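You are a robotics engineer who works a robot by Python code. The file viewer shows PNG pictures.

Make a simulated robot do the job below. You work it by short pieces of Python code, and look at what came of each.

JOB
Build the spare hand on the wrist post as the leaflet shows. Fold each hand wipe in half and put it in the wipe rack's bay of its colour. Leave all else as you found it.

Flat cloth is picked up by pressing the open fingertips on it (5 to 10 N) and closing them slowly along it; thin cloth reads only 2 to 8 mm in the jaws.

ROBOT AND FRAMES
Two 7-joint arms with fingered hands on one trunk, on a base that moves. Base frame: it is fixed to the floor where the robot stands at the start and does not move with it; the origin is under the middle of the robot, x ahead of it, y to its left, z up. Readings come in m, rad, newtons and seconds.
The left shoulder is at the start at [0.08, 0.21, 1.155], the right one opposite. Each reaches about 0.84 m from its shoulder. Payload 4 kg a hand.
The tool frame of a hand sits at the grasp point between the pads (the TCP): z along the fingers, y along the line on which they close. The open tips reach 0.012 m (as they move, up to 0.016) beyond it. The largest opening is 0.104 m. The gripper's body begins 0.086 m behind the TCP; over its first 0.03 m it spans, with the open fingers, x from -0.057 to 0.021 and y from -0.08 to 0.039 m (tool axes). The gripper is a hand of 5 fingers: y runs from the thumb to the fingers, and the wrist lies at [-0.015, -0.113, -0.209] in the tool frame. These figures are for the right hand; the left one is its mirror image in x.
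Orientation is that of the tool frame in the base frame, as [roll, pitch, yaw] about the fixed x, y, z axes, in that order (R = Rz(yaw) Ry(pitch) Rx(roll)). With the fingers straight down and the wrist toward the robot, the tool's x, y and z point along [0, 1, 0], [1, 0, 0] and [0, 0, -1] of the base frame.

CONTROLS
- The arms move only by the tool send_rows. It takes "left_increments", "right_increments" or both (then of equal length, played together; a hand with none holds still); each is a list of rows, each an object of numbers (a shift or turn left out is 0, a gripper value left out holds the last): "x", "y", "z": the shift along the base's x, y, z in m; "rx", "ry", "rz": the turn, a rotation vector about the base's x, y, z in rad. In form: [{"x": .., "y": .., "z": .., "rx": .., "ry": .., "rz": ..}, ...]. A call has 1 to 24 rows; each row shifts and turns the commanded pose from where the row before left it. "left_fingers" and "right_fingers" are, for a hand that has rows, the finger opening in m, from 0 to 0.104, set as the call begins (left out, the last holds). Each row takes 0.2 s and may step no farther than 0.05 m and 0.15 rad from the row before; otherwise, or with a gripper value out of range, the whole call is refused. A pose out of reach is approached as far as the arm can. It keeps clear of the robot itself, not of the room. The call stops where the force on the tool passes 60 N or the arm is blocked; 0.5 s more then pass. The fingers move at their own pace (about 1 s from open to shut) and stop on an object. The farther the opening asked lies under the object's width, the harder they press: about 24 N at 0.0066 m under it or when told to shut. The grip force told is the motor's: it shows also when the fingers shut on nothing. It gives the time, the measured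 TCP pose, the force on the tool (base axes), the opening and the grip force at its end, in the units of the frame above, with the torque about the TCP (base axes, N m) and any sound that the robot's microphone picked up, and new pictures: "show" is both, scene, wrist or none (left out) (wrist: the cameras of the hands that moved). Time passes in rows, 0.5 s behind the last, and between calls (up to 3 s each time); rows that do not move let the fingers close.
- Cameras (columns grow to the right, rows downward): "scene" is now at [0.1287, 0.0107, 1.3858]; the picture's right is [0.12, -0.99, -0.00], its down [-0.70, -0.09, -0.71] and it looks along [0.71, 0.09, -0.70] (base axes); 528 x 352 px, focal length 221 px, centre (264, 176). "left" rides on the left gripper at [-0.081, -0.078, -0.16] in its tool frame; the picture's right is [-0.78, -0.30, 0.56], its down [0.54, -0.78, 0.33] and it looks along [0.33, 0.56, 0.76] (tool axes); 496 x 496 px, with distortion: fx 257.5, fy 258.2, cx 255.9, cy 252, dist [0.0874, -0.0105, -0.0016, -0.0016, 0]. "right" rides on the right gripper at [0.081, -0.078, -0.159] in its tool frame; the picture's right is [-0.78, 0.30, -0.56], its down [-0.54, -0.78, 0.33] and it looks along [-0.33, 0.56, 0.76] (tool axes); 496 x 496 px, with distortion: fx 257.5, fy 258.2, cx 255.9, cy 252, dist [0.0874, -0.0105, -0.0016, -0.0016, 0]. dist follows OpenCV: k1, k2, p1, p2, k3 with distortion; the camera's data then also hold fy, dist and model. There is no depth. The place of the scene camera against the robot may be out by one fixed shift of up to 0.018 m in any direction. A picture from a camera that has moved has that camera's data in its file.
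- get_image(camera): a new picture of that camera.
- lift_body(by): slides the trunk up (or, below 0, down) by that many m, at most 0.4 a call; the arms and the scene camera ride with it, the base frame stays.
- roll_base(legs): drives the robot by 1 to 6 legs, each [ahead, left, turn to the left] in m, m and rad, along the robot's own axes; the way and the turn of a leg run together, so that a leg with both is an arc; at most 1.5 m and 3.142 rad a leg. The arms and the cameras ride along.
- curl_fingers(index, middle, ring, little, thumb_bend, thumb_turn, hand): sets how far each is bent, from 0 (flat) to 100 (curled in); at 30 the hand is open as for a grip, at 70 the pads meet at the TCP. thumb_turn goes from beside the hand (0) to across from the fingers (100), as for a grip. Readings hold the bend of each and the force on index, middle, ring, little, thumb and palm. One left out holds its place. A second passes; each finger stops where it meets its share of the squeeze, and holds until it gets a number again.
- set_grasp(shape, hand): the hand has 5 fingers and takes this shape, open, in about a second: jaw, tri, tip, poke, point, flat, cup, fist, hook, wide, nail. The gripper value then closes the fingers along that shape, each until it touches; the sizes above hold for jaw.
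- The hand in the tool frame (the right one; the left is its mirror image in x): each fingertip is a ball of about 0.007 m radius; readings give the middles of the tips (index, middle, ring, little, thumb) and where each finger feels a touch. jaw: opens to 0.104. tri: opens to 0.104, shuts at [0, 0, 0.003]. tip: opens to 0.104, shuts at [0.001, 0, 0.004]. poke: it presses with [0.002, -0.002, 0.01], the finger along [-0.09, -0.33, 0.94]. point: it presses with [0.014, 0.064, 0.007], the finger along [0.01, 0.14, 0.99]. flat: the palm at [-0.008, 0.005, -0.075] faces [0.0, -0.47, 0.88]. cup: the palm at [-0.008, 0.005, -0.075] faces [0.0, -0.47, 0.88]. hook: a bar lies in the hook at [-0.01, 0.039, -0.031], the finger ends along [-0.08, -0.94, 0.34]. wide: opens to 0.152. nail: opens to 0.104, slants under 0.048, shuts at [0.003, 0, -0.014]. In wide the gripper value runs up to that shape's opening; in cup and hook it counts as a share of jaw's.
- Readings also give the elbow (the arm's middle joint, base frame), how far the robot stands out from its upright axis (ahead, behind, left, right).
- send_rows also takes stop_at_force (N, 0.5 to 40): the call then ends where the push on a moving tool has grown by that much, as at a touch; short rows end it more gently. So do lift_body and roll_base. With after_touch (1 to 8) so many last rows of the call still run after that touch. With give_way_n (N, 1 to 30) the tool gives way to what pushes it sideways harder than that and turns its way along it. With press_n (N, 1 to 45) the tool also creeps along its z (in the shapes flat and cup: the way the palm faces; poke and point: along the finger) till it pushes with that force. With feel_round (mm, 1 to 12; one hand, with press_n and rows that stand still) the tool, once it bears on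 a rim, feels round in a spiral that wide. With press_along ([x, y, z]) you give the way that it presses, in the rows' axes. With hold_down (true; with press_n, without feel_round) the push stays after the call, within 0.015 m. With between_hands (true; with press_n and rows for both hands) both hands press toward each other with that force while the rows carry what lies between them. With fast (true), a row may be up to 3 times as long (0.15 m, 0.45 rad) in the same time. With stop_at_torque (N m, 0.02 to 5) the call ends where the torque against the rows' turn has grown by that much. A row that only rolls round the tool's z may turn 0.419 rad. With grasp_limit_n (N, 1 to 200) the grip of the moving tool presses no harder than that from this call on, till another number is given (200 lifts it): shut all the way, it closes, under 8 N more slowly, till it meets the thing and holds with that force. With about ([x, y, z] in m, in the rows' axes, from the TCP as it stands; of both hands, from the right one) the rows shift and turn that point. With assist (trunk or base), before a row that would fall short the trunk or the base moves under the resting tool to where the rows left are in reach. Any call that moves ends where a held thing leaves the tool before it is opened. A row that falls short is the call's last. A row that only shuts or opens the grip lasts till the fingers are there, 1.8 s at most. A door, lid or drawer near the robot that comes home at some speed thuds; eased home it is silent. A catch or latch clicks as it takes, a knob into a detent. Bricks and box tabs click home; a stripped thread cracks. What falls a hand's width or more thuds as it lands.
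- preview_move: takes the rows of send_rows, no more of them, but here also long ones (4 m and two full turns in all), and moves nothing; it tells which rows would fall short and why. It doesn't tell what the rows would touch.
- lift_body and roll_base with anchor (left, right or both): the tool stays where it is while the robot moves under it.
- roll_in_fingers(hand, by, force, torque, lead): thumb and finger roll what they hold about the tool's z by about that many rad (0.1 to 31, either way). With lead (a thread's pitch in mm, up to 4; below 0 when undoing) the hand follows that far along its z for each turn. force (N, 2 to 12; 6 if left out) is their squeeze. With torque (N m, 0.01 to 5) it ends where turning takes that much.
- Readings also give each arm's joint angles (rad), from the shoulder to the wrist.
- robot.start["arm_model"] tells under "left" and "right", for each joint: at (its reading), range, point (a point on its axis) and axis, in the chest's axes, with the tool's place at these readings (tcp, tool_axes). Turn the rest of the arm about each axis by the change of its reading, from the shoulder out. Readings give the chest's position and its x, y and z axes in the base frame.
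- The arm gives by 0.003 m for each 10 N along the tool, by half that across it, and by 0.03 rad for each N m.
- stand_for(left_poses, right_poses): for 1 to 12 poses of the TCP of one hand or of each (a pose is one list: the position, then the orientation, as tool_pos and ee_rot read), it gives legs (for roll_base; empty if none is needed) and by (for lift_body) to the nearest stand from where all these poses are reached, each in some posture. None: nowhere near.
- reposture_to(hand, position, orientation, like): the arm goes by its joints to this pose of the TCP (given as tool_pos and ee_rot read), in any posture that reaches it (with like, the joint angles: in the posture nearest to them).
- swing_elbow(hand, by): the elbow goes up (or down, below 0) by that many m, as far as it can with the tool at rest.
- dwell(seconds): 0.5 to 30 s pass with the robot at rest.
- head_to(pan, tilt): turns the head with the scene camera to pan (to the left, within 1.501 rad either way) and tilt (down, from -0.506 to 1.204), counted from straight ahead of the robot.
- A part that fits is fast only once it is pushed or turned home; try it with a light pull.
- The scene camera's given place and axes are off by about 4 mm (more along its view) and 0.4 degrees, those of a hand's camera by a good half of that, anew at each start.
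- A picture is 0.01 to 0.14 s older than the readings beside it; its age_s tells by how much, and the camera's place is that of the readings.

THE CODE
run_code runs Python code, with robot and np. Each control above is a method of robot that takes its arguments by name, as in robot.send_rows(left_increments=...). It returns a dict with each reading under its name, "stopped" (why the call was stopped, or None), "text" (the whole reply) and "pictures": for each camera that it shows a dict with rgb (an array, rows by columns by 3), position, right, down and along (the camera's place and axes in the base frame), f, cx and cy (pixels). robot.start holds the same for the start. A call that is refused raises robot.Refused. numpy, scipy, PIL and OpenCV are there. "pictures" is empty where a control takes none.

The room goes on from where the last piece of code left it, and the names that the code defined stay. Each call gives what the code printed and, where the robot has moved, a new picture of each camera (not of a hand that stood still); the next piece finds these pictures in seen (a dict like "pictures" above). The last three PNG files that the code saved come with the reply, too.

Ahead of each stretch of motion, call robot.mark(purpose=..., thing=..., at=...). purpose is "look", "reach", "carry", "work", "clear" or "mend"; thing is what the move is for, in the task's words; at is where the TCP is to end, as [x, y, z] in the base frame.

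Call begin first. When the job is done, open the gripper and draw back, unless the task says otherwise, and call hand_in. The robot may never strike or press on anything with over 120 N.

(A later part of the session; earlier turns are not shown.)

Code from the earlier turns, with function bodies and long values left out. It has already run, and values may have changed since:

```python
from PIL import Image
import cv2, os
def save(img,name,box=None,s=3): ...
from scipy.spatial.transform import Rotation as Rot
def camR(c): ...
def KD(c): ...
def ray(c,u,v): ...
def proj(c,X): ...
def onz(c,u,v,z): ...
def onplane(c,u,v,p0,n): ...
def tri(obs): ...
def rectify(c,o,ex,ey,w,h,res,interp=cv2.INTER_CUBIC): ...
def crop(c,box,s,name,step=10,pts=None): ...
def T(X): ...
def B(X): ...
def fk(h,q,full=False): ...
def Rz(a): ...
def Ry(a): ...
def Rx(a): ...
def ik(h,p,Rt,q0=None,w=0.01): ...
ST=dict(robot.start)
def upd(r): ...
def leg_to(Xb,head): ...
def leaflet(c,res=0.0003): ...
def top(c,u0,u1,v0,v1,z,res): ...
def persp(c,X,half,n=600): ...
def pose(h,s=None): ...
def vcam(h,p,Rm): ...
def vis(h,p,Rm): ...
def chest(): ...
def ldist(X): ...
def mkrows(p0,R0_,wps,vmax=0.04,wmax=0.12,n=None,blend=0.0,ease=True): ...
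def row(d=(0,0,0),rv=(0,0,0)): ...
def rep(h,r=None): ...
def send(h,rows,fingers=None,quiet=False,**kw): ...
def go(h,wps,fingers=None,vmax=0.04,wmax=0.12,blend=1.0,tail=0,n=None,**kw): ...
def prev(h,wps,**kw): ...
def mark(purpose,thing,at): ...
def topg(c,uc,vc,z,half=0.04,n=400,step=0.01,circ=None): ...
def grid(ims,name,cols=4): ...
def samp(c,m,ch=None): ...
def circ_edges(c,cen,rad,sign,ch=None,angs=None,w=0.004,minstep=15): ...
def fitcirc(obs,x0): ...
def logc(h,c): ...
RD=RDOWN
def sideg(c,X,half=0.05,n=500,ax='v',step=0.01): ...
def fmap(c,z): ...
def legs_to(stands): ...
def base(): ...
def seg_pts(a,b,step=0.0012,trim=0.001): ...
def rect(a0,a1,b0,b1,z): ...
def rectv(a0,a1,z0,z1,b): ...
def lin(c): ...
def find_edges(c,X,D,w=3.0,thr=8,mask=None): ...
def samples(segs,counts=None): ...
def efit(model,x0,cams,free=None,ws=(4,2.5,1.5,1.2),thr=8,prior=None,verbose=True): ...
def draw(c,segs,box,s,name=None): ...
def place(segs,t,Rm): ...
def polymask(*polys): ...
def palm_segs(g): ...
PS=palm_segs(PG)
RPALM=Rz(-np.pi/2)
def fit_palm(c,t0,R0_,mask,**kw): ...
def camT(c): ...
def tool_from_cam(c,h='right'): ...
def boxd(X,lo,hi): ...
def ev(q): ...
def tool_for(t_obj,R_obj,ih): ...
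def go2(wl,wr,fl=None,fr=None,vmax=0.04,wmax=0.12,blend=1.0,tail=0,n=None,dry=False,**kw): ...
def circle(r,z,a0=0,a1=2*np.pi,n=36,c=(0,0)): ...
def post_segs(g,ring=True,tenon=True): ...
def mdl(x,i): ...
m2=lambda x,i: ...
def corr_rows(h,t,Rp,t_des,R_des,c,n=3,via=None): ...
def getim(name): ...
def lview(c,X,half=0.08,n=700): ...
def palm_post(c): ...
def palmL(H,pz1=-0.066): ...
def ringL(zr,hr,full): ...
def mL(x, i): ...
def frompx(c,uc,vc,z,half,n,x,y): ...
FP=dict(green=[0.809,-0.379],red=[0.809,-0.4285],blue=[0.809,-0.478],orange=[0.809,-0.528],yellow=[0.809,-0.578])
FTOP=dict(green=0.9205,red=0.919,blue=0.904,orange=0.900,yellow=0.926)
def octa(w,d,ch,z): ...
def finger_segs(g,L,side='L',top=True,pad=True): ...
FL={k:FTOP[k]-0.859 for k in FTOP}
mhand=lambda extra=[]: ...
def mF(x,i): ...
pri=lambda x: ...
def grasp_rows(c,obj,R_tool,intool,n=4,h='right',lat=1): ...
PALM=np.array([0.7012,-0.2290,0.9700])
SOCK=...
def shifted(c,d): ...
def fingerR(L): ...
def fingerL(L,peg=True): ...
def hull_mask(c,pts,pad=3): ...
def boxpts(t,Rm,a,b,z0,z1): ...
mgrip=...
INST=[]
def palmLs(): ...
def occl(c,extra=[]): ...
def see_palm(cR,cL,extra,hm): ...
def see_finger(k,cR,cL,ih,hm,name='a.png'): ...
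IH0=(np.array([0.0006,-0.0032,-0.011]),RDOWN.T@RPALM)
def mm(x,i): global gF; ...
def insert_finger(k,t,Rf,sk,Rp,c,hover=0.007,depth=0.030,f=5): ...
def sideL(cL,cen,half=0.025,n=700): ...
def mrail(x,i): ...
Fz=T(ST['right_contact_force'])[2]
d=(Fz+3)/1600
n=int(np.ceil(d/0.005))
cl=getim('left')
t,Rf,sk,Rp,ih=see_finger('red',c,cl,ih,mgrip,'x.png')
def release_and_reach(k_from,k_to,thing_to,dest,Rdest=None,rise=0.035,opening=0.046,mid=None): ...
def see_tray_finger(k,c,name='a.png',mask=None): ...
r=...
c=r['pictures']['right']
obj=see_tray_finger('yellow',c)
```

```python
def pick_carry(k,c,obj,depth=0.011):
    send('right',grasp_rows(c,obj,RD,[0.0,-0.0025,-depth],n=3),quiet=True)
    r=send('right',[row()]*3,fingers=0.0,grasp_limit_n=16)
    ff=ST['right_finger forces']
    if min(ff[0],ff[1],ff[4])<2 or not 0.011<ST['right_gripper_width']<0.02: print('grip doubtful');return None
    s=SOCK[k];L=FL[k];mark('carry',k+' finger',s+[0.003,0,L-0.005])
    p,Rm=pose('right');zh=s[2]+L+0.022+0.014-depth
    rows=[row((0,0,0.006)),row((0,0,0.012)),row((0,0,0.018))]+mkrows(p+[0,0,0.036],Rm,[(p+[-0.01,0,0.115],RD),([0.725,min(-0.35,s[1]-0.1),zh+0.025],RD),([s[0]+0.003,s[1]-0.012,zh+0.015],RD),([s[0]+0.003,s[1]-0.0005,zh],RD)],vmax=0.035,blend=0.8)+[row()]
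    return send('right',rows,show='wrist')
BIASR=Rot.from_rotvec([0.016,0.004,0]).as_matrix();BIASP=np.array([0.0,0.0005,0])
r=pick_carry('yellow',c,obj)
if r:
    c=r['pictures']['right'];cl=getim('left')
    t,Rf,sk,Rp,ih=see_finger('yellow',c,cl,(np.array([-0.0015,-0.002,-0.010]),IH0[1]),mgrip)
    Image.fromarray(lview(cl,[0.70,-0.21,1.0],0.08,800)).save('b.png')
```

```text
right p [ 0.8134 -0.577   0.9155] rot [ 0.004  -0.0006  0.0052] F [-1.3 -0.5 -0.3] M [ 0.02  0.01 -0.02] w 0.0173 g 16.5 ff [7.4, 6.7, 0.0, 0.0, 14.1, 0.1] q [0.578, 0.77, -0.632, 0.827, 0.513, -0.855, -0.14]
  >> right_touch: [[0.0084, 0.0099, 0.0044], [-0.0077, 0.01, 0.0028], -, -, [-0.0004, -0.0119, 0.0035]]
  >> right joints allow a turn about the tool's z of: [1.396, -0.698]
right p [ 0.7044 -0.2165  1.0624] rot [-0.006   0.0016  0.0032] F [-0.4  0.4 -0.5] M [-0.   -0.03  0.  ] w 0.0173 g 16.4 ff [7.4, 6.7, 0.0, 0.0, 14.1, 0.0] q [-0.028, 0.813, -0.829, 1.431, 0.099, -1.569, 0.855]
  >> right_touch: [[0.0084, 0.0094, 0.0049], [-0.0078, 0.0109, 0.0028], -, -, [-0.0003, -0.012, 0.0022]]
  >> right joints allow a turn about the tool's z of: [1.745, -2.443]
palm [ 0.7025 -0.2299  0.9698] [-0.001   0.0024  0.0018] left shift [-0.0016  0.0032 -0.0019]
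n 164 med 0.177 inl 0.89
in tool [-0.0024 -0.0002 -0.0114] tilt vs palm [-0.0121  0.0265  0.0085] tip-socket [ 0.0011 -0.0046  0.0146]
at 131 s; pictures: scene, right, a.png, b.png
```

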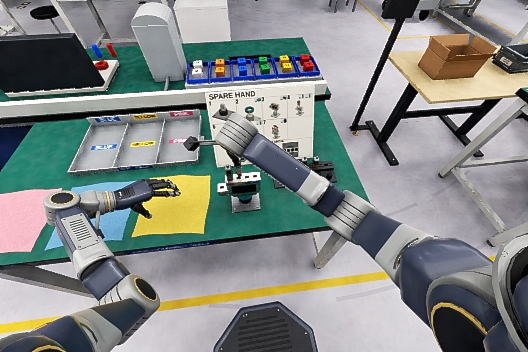

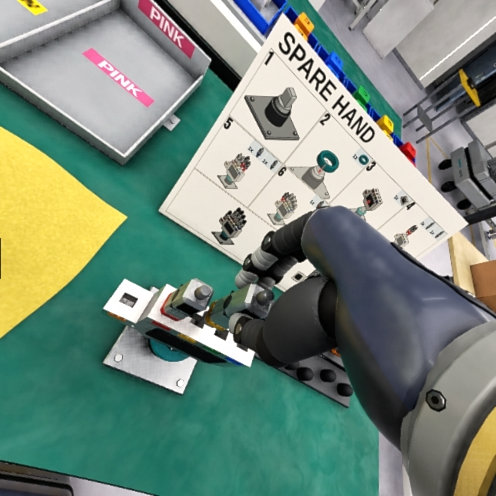

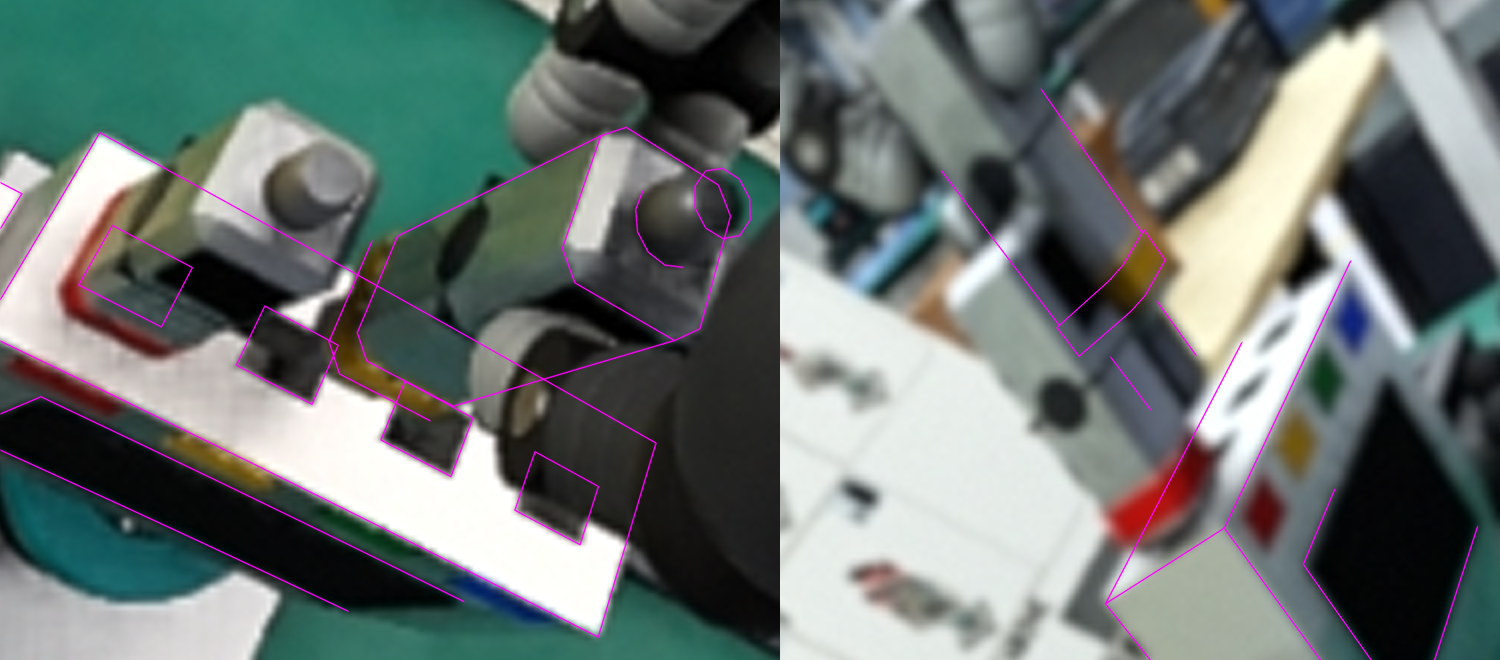

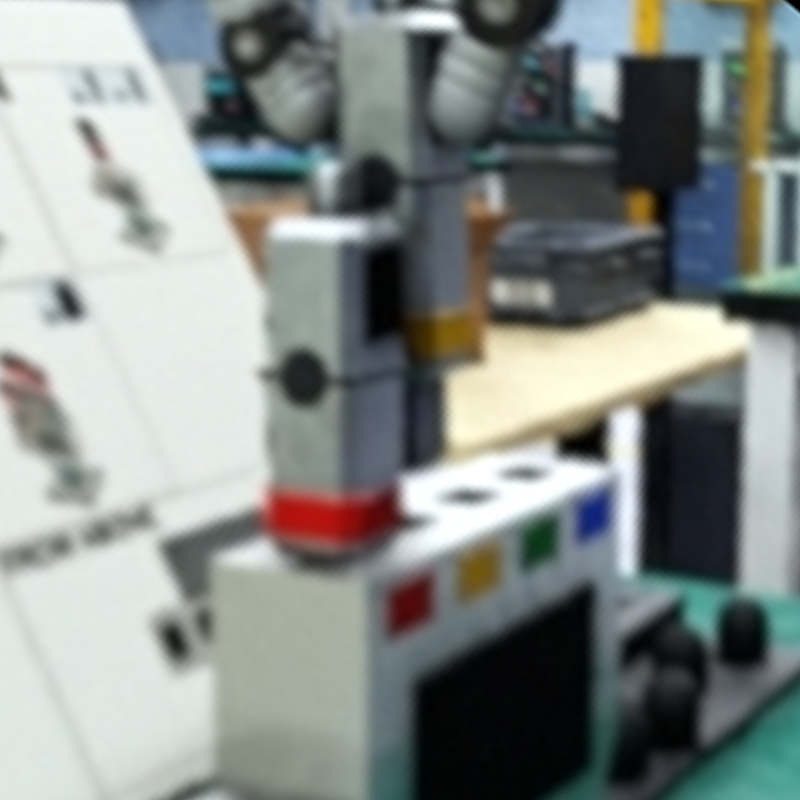

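```python
def seat(k,t,Rf,sk,Rp,ih,c,hm=None):
    hm=mgrip if hm is None else hm
    Rd=Rot.from_rotvec([0.008,0.006,0]).as_matrix()@Rp
    r=insert_finger(k,t,Rf,sk+BIASP-Rd@[0,0,-FL[k]-0.022]-[0,0,FL[k]+0.022],Rd,c,depth=0.028);c=r['pictures']['right'];cl=getim('left')
    t,Rf,sk,Rp,ih=see_finger(k,c,cl,ih,hm);dz_=(t+Rf@[0,0,-FL[k]-0.022]-sk)[2]
    if dz_<-0.012:
        r=send('right',[row()]*3,press_n=10,press_along=[0,0,-1],show='wrist');c=r['pictures']['right'];cl=getim('left')
        t,Rf,sk,Rp,ih=see_finger(k,c,cl,ih,hm)
    Image.fromarray(lview(cl,[0.70,-0.21,1.0],0.08,800)).save('b.png')
    return t,Rf,sk,Rp,ih,c
t,Rf,sk,Rp,ih,c=seat('yellow',t,Rf,sk,Rp,ih,c)
```

```text
right p [ 0.702  -0.2128  1.0332] rot [ 0.0139 -0.0147 -0.0119] F [0.3 0.1 0.3] M [-0.   -0.01 -0.06] w 0.0174 g 16.1 ff [7.4, 7.6, 0.1, 0.0, 15.1, 0.0] q [-0.028, 0.744, -0.846, 1.414, 0.042, -1.489, 0.901]
  STOPPED: stopped in row 8 (right hand): the force on the tool changed by as much as was asked; the commanded pose now lies on the row's line, as far along as the tool got
  >> right_touch: [[0.0079, 0.0094, 0.0038], [-0.0093, 0.0091, 0.0028], -, -, [-0.0004, -0.0117, 0.0037]]
  >> right joints allow a turn about the tool's z of: [1.745, -2.443]
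  >> stopped in row 8 (right hand): the force on the tool changed by as much as was asked; the commanded pose now lies on the row's line, as far along as the tool got
palm [ 0.7012 -0.2294  0.9685] [-0.0001  0.0032 -0.0027] left shift [-0.0031  0.0039 -0.0028]
n 145 med 0.245 inl 0.82
in tool [-0.0036  0.0004 -0.0089] tilt vs palm [0.0105 0.0085 0.0007] tip-socket [ 0.0001  0.0003 -0.0181]
right p [ 0.7017 -0.2119  1.0307] rot [ 0.0149 -0.0187 -0.0119] F [-1.1 -0.3  7.9] M [0.   0.03 0.  ] w 0.0178 g 15.5 ff [7.7, 8.0, 0.0, 0.0, 16.1, 0.1] q [-0.03, 0.74, -0.846, 1.408, 0.037, -1.478, 0.902]
  >> right_touch: [[0.0082, 0.0083, 0.0037], [-0.0088, 0.0092, 0.0031], -, -, [0.0003, -0.0114, 0.0031]]
  >> right joints allow a turn about the tool's z of: [1.745, -2.443]
palm [ 0.7016 -0.2286  0.9695] [-0.0006  0.0028 -0.0014] left shift [-0.0032  0.0033 -0.0018]
n 135 med 0.218 inl 0.79
in tool [-0.0036  0.0005 -0.0096] tilt vs palm [ 0.013   0.0065 -0.0027] tip-socket [ 0.0001  0.0005 -0.018 ]
at 134 s; pictures: scene, right, a.png, b.png
```

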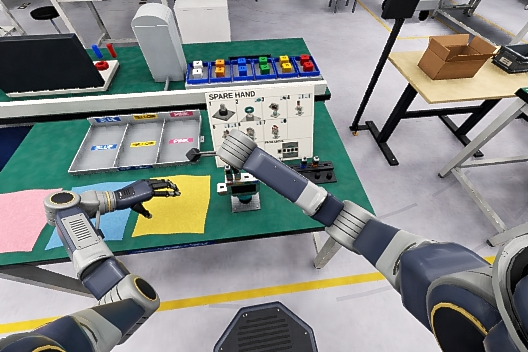

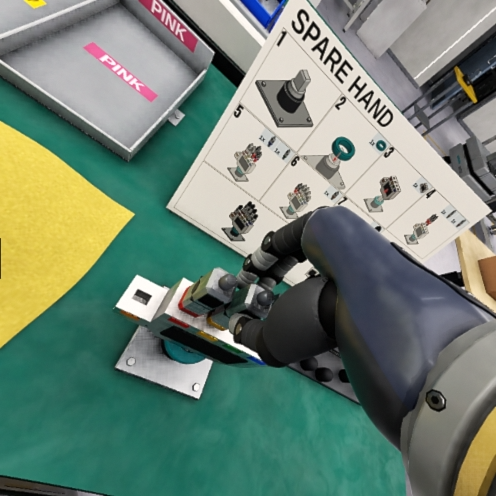

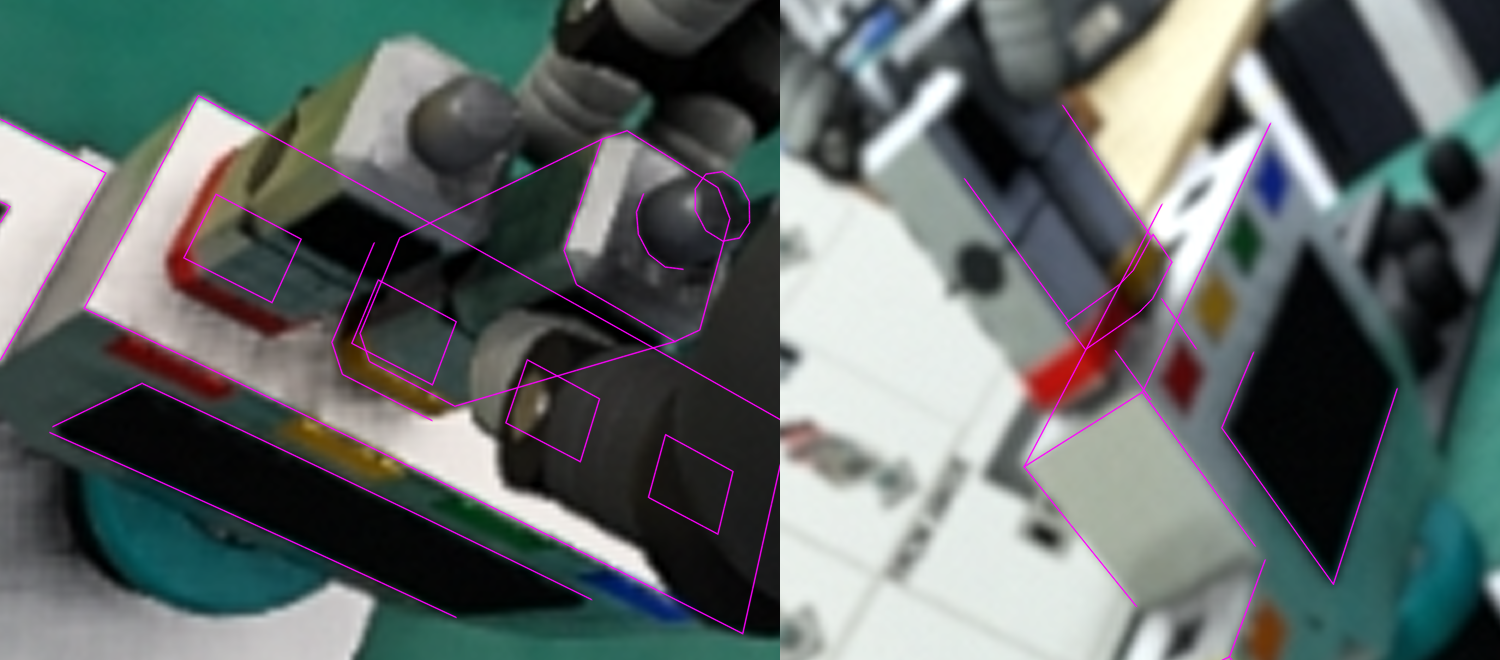

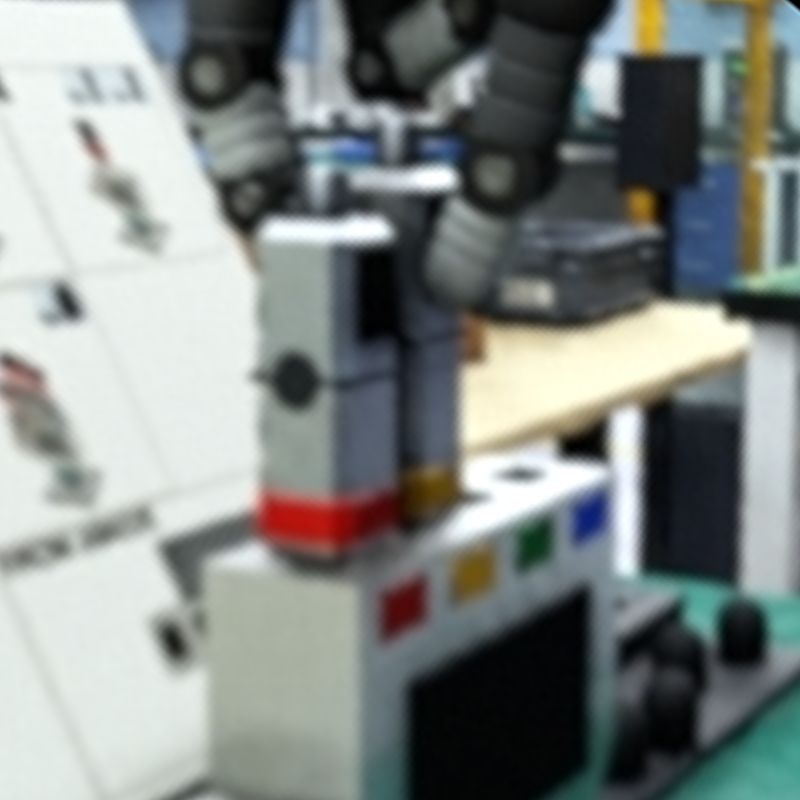

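```python
INST.append('yellow')
r=release_and_reach('yellow finger','green','green finger',[*(FP['green']+[0.003,0]),FTOP['green']+0.033],mid=[([0.76,-0.33,1.055],RD)])
c=r['pictures']['right'];obj=see_tray_finger('green',c)
```

```text
right p [ 0.8134 -0.3783  0.954 ] rot [ 0.002  -0.0026  0.0062] F [-0.5  0.6  0.2] M [ 0.01  0.01 -0.06] w 0.0453 g 0.0 ff [0.1, 0.0, 0.0, 0.1, 0.0, 0.0] q [0.253, 0.759, -0.738, 1.023, 0.218, -1.026, 0.447]
  >> right joints allow a turn about the tool's z of: [1.222, -1.222]
n 171 med 0.172 inl 0.85
green [ 0.8106 -0.3793  0.9196  0.0023 -0.0003  0.0005]
at 138 s; pictures: scene, right, a.png
```

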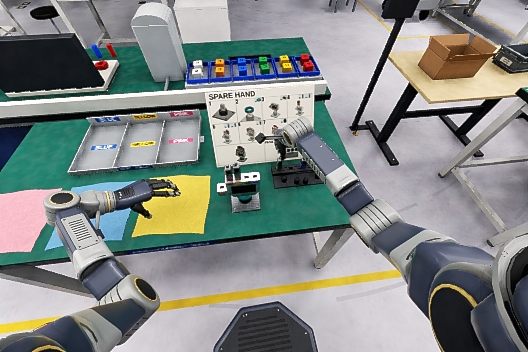

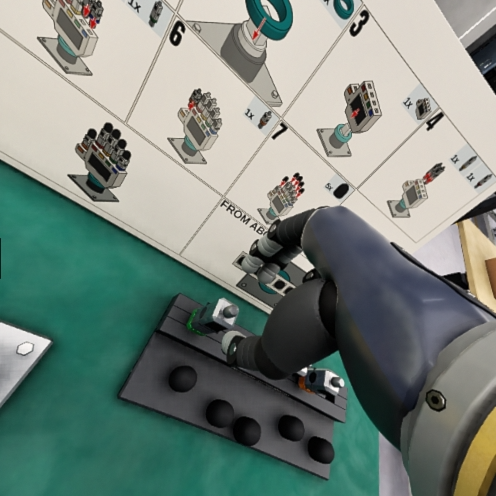

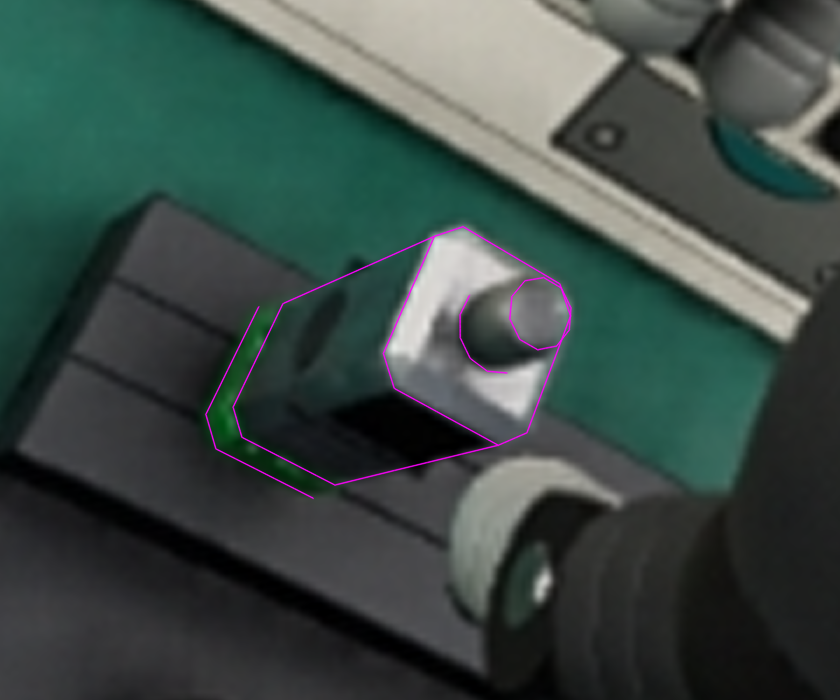

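```python
def see_finger(k,cR,cL,ih,hm,name='a.png'):
    p,Rm=tool_from_cam(cR);t0=p+Rm@ih[0];R0_=Rm@ih[1];L=FL[k]
    tp,Rp,cL2=see_palm(cR,cL,[boxpts(t0,R0_,0.011,0.011,-L-0.003,0.01),boxpts(t0,R0_,0.007,0.005,-L-0.023,-L)],hm)
    m=lambda x,i: place(fingerR(L) if i==0 else fingerL(L),x[:3],Rot.from_rotvec(x[3:6]).as_matrix()@R0_)
    oR=occl(cR) if k!='orange' else 0*hm;oL=occl(cL2) if k!='orange' else 0*hm
    x=efit(m,list(t0)+[0,0,0],[(cR,hm|oR),(cL2,oL)],ws=(3,2,1.5,1.0),thr=4,prior=lambda x:np.r_[(x[:3]-t0)/np.array([0.002,0.002,0.0007]),x[3:]/0.03])
    t,Rf=x[:3],Rot.from_rotvec(x[3:6]).as_matrix()@R0_
    sk=tp+Rp@RPALM.T@(SOCK[k]-PALM);tip=t+Rf@[0,0,-L-0.022]
    print('in tool',Rm.T@(t-p),'tilt vs palm',Rot.from_matrix(Rf@Rp.T).as_rotvec(),'tip-socket',tip-sk)
    cc=proj(cL2,B(tip+[0,0,0.015])).astype(int);c1=proj(cR,B(tip+[0,0,0.015])).astype(int)
    a=draw(cR,m(x,0)+place(PS,tp,Rp),(c1[0]-65,c1[1]-55,c1[0]+65,c1[1]+55),6);b=draw(cL2,m(x,1)+place(palmLs(),tp,Rp),(cc[0]-60,cc[1]-55,cc[0]+60,cc[1]+55),6)
    Image.fromarray(np.hstack([a,b])).save(name)
    return t,Rf,sk,Rp,(Rm.T@(t-p),Rm.T@Rf)
r=pick_carry('green',c,obj)
if r:
    c=r['pictures']['right'];cl=getim('left')
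    t,Rf,sk,Rp,ih=see_finger('green',c,cl,(np.array([-0.0015,-0.001,-0.0105]),IH0[1]),mgrip)
```

```text
right p [ 0.8105 -0.379   0.91  ] rot [ 0.003   0.0056 -0.0048] F [-0.3 -0.7  0.7] M [ 0.02  0.01 -0.03] w 0.0168 g 15.7 ff [4.6, 5.0, 0.0, 0.0, 9.6, 0.0] q [0.227, 0.73, -0.737, 0.913, 0.194, -0.913, 0.466]
  >> right_touch: [[0.0094, 0.008, 0.0036], [-0.0087, 0.0086, 0.004], -, -, [0.0003, -0.0124, 0.0037]]
  >> right joints allow a turn about the tool's z of: [1.047, -1.222]
right p [ 0.7061 -0.2436  1.0522] rot [ 0.     -0.0026  0.0062] F [-0.6  0.1 -1.2] M [-0.   -0.01  0.01] w 0.0151 g 16.6 ff [7.2, 7.9, 0.0, 0.1, 15.2, 0.1] q [0.049, 0.752, -0.829, 1.484, 0.087, -1.541, 0.801]
  >> right_touch: [[0.0084, 0.0086, 0.004], [-0.0083, 0.0085, 0.0043], -, -, [0.0009, -0.0128, 0.0028]]
  >> right joints allow a turn about the tool's z of: [1.92, -2.443]
palm [ 0.7017 -0.2303  0.9693] [0.0007 0.0045 0.0003] left shift [-0.0026  0.0025 -0.0023]
n 105 med 0.327 inl 0.77
in tool [-0.0013 -0.0023 -0.0078] tilt vs palm [ 0.0317 -0.0181  0.0088] tip-socket [0.0034 0.0014 0.011 ]
at 144 s; pictures: scene, right, a.png
```

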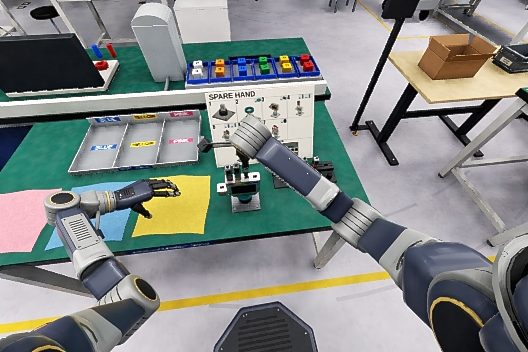

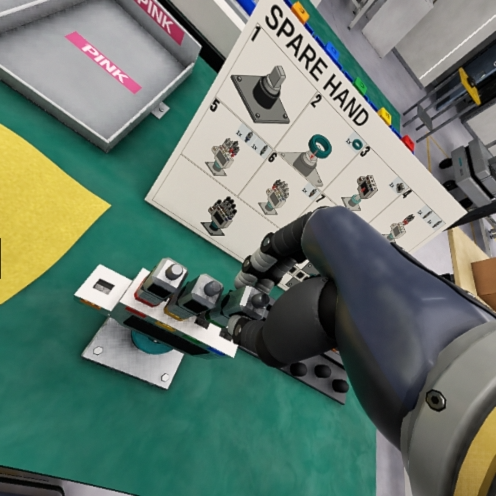

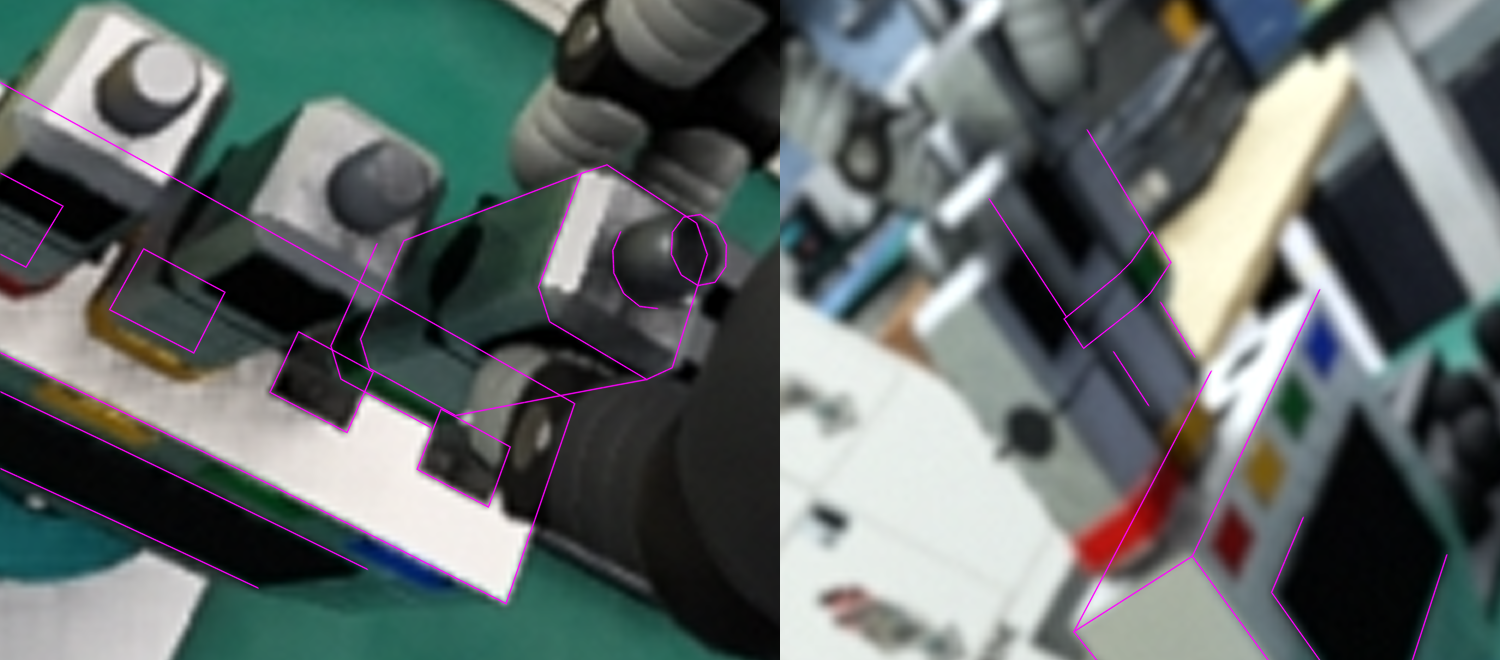

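```python
t,Rf,sk,Rp,ih,c=seat('green',t,Rf,sk,Rp,ih,c)
```

```text
right p [ 0.7048 -0.2433  1.0281] rot [-0.0269  0.0177 -0.009 ] F [ 0.5  0.  -0.4] M [0.   0.   0.01] w 0.015 g 16.5 ff [7.3, 8.1, 0.0, 0.0, 15.7, 0.1] q [0.03, 0.728, -0.84, 1.428, 0.056, -1.51, 0.82]
  STOPPED: stopped in row 8 (right hand): the force on the tool changed by as much as was asked; the commanded pose now lies on the row's line, as far along as the tool got
  >> right_touch: [[0.0085, 0.0082, 0.0044], [-0.0074, 0.0087, 0.0042], -, -, [-0.0004, -0.0146, 0.0025]]
  >> right joints allow a turn about the tool's z of: [1.745, -2.443]
  >> stopped in row 8 (right hand): the force on the tool changed by as much as was asked; the commanded pose now lies on the row's line, as far along as the tool got
palm [ 0.7017 -0.2286  0.9692] [-0.0021  0.0042  0.0078] left shift [-0.0028  0.0037 -0.0027]
n 100 med 0.214 inl 0.83
in tool [-0.0031 -0.0005 -0.0038] tilt vs palm [-0.0001  0.0195 -0.0125] tip-socket [ 0.0008 -0.0018 -0.0193]
right p [ 0.7031 -0.2414  1.0267] rot [-0.023   0.0087 -0.0109] F [-0.2 -1.4  9.8] M [0.01 0.02 0.  ] w 0.0151 g 15.6 ff [7.8, 8.8, 0.1, 0.0, 16.8, 0.1] q [0.031, 0.723, -0.84, 1.426, 0.051, -1.497, 0.822]
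  >> right_touch: [[0.0078, 0.0082, 0.0036], [-0.0082, 0.0079, 0.0038], -, -, [-0.0004, -0.0134, 0.0026]]
  >> right joints allow a turn about the tool's z of: [1.745, -2.269]
palm [ 0.7015 -0.2315  0.9696] [-0.003   0.0033  0.005 ] left shift [-0.004   0.0018 -0.0028]
n 111 med 0.254 inl 0.81
in tool [-0.0033 -0.0005 -0.0047] tilt vs palm [ 0.027   0.0184 -0.0092] tip-socket [ 0.0007  0.0001 -0.0191]
at 147 s; pictures: scene, right, a.png, b.png
```

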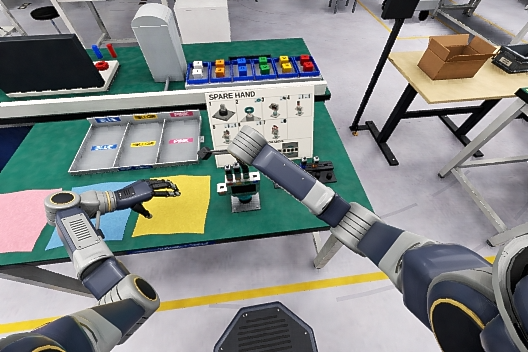

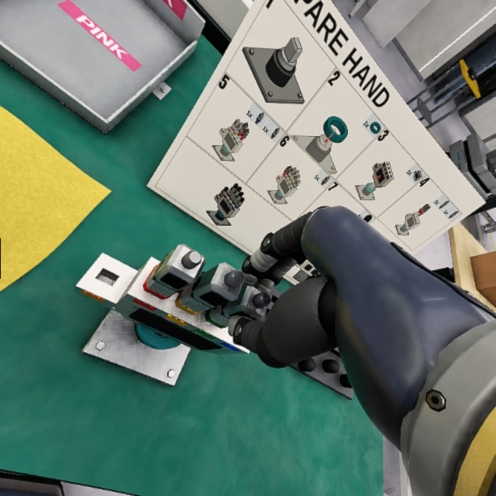

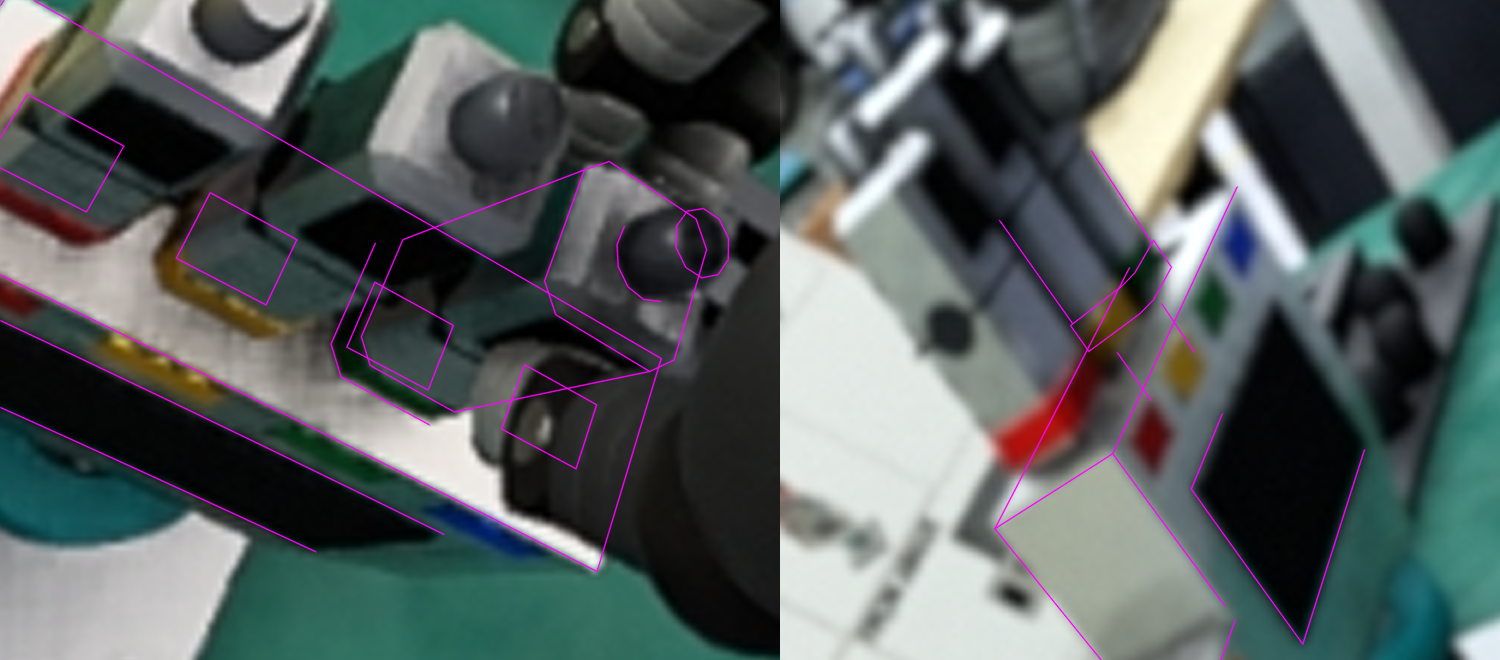

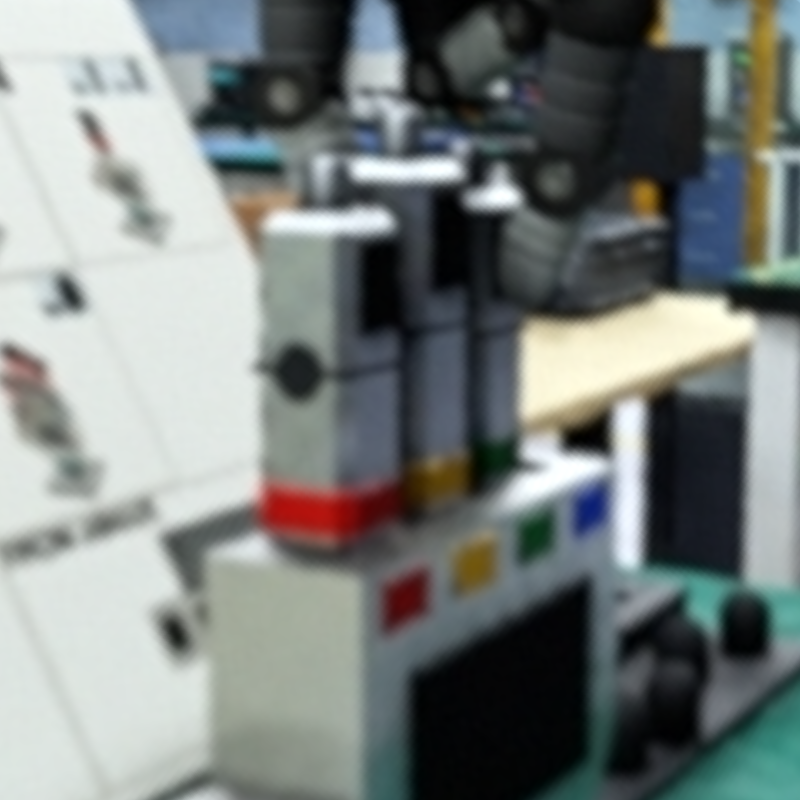

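```python
INST.append('green')
r=release_and_reach('green finger','blue','blue finger',[*(FP['blue']+[0.003,0]),FTOP['blue']+0.035],mid=[([0.76,-0.37,1.04],RD)])
c=r['pictures']['right'];obj=see_tray_finger('blue',c)
```

```text
right p [ 0.8132 -0.479   0.9398] rot [-0.004   0.0006  0.0002] F [ 0.3 -0.  -0.1] M [-0.01  0.01 -0.03] w 0.0464 g 0.1 ff [0.0, 0.0, 0.1, 0.0, 0.0, 0.0] q [0.442, 0.728, -0.684, 1.007, 0.323, -0.969, 0.18]
  >> right joints allow a turn about the tool's z of: [1.396, -1.047]
n 150 med 0.182 inl 0.89
blue [ 0.8099 -0.4786  0.9058 -0.0034 -0.0097  0.0003]
at 152 s; pictures: scene, right, a.png
```

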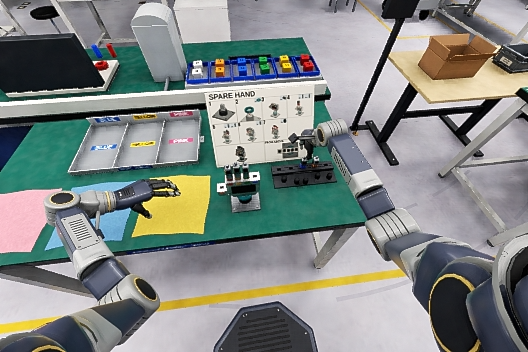

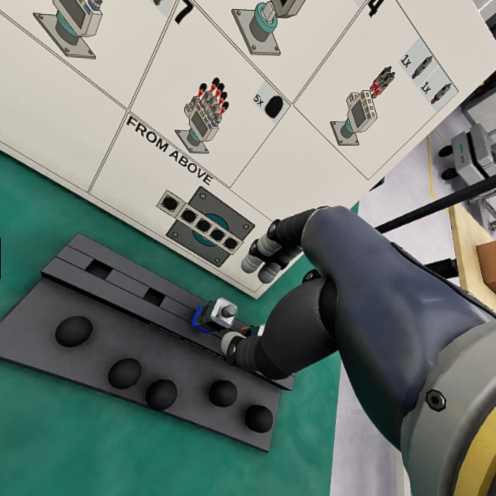

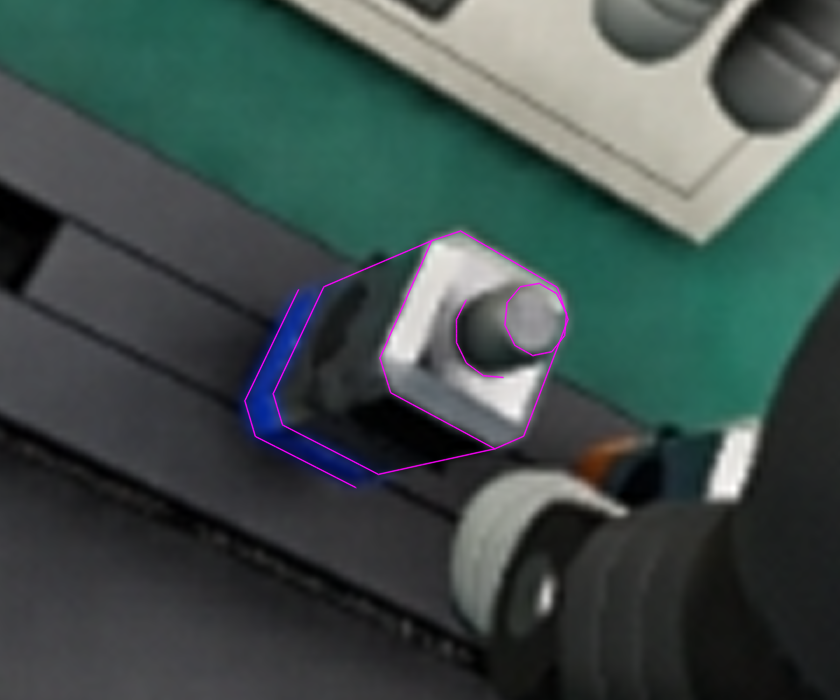

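```python
def inhand(k,c,ih0,hm,name='b.png'):
    p,Rm=tool_from_cam(c);t0=p+Rm@ih0[0];R0_=Rm@ih0[1]
    m=lambda x,i: place(fingerR(FL[k]),x[:3],Rot.from_rotvec(x[3:6]).as_matrix()@R0_)
    x=efit(m,list(t0)+[0,0,0],[(c,hm)],ws=(3,2,1.5,1.0),thr=4,prior=lambda x:np.r_[(x[:3]-t0)/np.array([0.002,0.002,0.0005]),x[3:]/0.03])
    t,Rf=x[:3],Rot.from_rotvec(x[3:6]).as_matrix()@R0_
    c1=proj(c,B(t-[0,0,0.02])).astype(int);draw(c,m(x,0),(c1[0]-55,c1[1]-45,c1[0]+55,c1[1]+45),7,name)
    print('in hand',Rm.T@(t-p),'tilt',Rot.from_matrix(Rf@RPALM.T).as_rotvec());return (Rm.T@(t-p),Rm.T@Rf)
k='blue';depth=0.010
send('right',grasp_rows(c,obj,RD,[0.0,-0.002,-depth],n=3),quiet=True)
r=send('right',[row()]*4,fingers=0.0,grasp_limit_n=16,show='wrist');cg=r['pictures']['right']
p,Rm=tool_from_cam(cg)
ihb=inhand(k,cg,(Rm.T@(obj-p),Rm.T@RPALM),mgrip)
ff=ST['right_finger forces']
if min(ff[0],ff[1],ff[4])>2:
    s=SOCK[k];L=FL[k];mark('carry',k+' finger',s+[0.003,0,L-0.005])
    p,Rm=pose('right');zh=s[2]+L+0.022+0.016-depth
    rows=[row((0,0,0.006)),row((0,0,0.012)),row((0,0,0.018))]+mkrows(p+[0,0,0.036],Rm,[(p+[-0.01,0.01,0.115],RD),([0.725,-0.37,zh+0.02],RD),([s[0]+0.003,s[1]-0.015,zh+0.012],RD),([s[0]+0.003,s[1]-0.001,zh],RD)],vmax=0.035,blend=0.8)+[row()]
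    r=send('right',rows,show='wrist');c=r['pictures']['right'];cl=getim('left')
    t,Rf,sk,Rp,ih=see_finger(k,c,cl,ihb,mgrip)
    p,Rm=tool_from_cam(c);print('by in-hand pose',p+Rm@ihb[0]+Rm@ihb[1]@[0,0,-L-0.022]-sk)
```

```text
right p [ 0.8118 -0.4782  0.8969] rot [ 0.004   0.0016 -0.0008] F [-0.9  0.6  0. ] M [ 0.03 -0.02  0.02] w 0.0169 g 16.2 ff [7.9, 7.7, 0.0, 0.0, 15.5, 0.0] q [0.433, 0.703, -0.714, 0.894, 0.339, -0.833, 0.178]
  >> right_touch: [[0.008, 0.0112, 0.0041], [-0.0095, 0.0092, 0.0041], -, -, [0.0003, -0.0108, 0.0026]]
  >> right joints allow a turn about the tool's z of: [1.222, -1.047]
n 100 med 0.18 inl 0.88
in hand [-0.0003 -0.0006 -0.0103] tilt [ 0.0059  0.0198 -0.0565]
right p [ 0.7048 -0.2745  1.0426] rot [-0.001  -0.0026  0.0022] F [-0.9  0.1  0. ] M [ 0.02 -0.01 -0.01] w 0.0166 g 16.1 ff [6.2, 9.0, 0.1, 0.1, 15.2, 0.0] q [0.136, 0.682, -0.826, 1.538, 0.072, -1.511, 0.735]
  >> right_touch: [[0.0079, 0.0098, 0.0034], [-0.0091, 0.0105, 0.004], -, -, [-0.0009, -0.0118, 0.003]]
  >> right joints allow a turn about the tool's z of: [2.094, -2.618]
palm [ 0.7018 -0.2285  0.9689] [-0.0002  0.0015  0.0039] left shift [-0.0036  0.0061 -0.0018]
n 93 med 0.156 inl 0.8
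in tool [-0.0022  0.0002 -0.0069] tilt vs palm [-0.0047  0.0078  0.0021] tip-socket [ 0.0024 -0.0046  0.0125]
by in-hand pose [ 0.0013 -0.0022  0.0158]
at 159 s; pictures: scene, right, b.png, a.png
```

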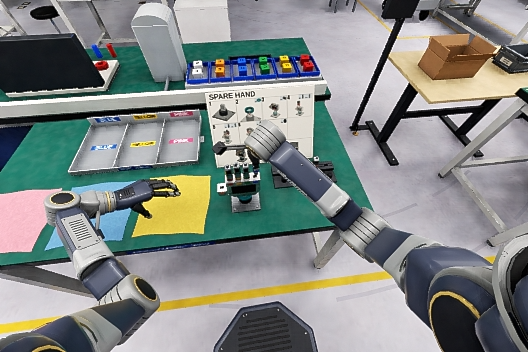

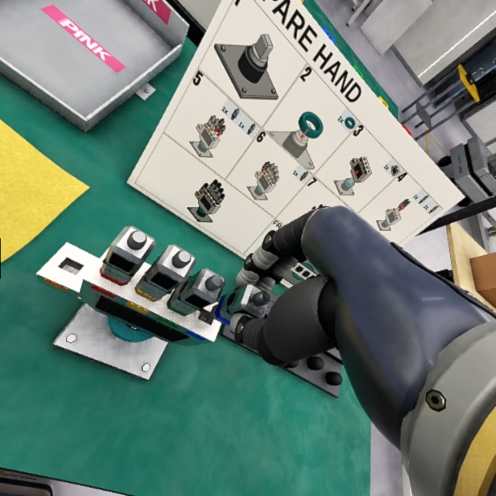

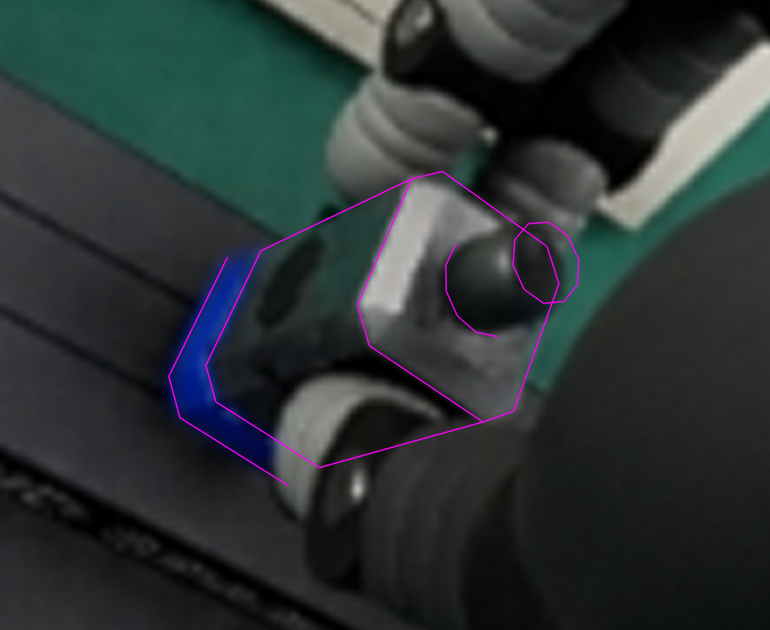

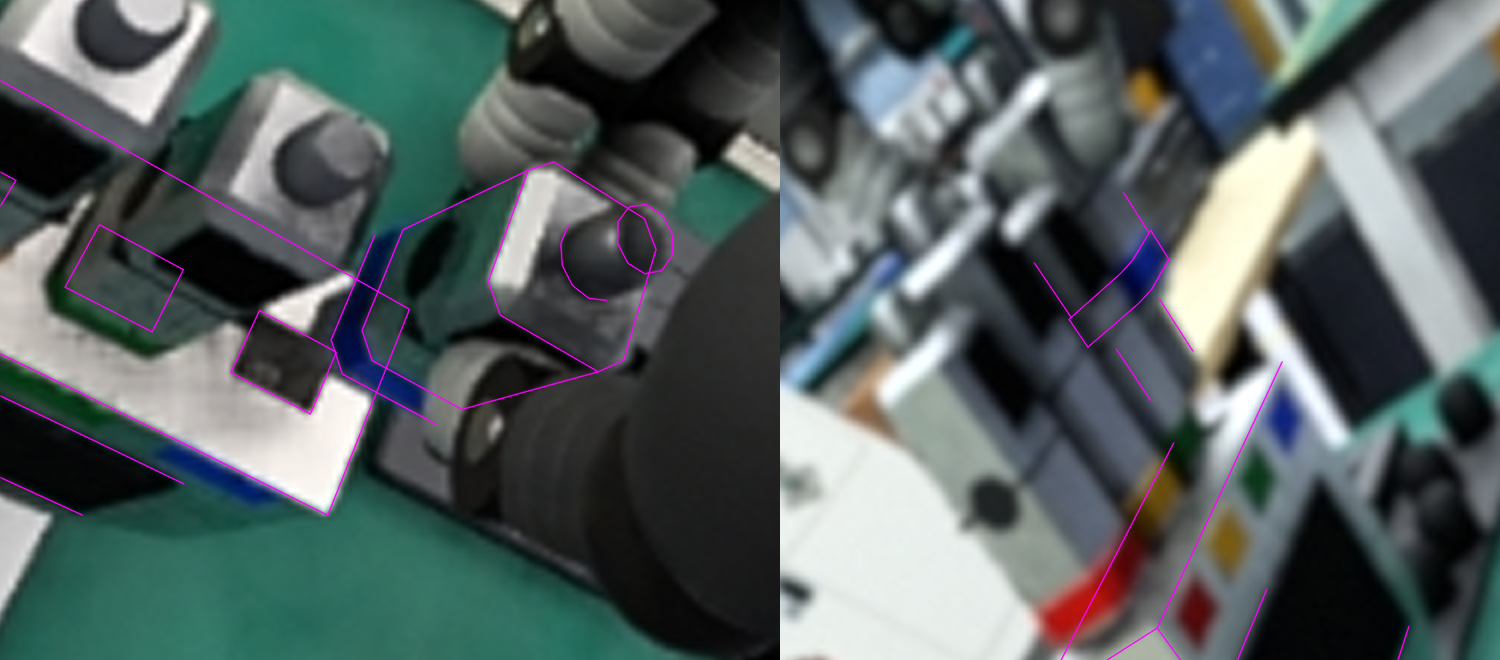

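```python
o=T(c['position']);d=(o-t)/(o-t)[2];t=t+d*0.0025
p,Rm=tool_from_cam(c);ih=(Rm.T@(t-p),Rm.T@Rf)
t,Rf,sk,Rp,ih,c=seat('blue',t,Rf,sk,Rp,ih,c)
```

```text
right p [ 0.7046 -0.2702  1.0144] rot [ 0.011  -0.0016  0.0032] F [0.1 0.5 2.1] M [0.   0.01 0.03] w 0.016 g 16.2 ff [6.4, 8.7, 0.0, 0.0, 15.3, 0.0] q [0.141, 0.627, -0.836, 1.503, 0.04, -1.428, 0.744]
  STOPPED: stopped in row 8 (right hand): the force on the tool changed by as much as was asked; the commanded pose now lies on the row's line, as far along as the tool got
  >> right_touch: [[0.0087, 0.0096, 0.0037], [-0.0096, 0.0101, 0.0035], -, -, [-0.0013, -0.0119, 0.0029]]
  >> right joints allow a turn about the tool's z of: [2.094, -2.443]
  >> stopped in row 8 (right hand): the force on the tool changed by as much as was asked; the commanded pose now lies on the row's line, as far along as the tool got
palm [ 0.702  -0.2297  0.9709] [0.     0.0038 0.0232] left shift [-0.0042  0.0064  0.0008]
n 89 med 0.195 inl 0.81
in tool [-0.0045  0.0014 -0.0036] tilt vs palm [-0.0561  0.0119 -0.011 ] tip-socket [ 0.0013 -0.0068 -0.0191]
right p [ 0.7015 -0.2692  1.0136] rot [ 0.014  -0.0106  0.0031] F [ 0.3 -0.1 10. ] M [0.01 0.04 0.01] w 0.0164 g 16.3 ff [7.4, 9.4, 0.0, 0.0, 17.0, 0.0] q [0.143, 0.62, -0.836, 1.503, 0.031, -1.417, 0.744]
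  >> right_touch: [[0.0074, 0.0097, 0.0043], [-0.0089, 0.0102, 0.0029], -, -, [-0.0012, -0.0119, 0.0028]]
  >> right joints allow a turn about the tool's z of: [2.094, -2.443]
palm [ 0.702  -0.2299  0.9685] [0.     0.0021 0.0186] left shift [-0.0029  0.0028 -0.0037]
n 89 med 0.211 inl 0.87
in tool [-0.0047  0.0019 -0.0036] tilt vs palm [-0.0511  0.0099 -0.0038] tip-socket [ 0.0017 -0.0068 -0.0201]
at 162 s; pictures: scene, right, a.png, b.png
```

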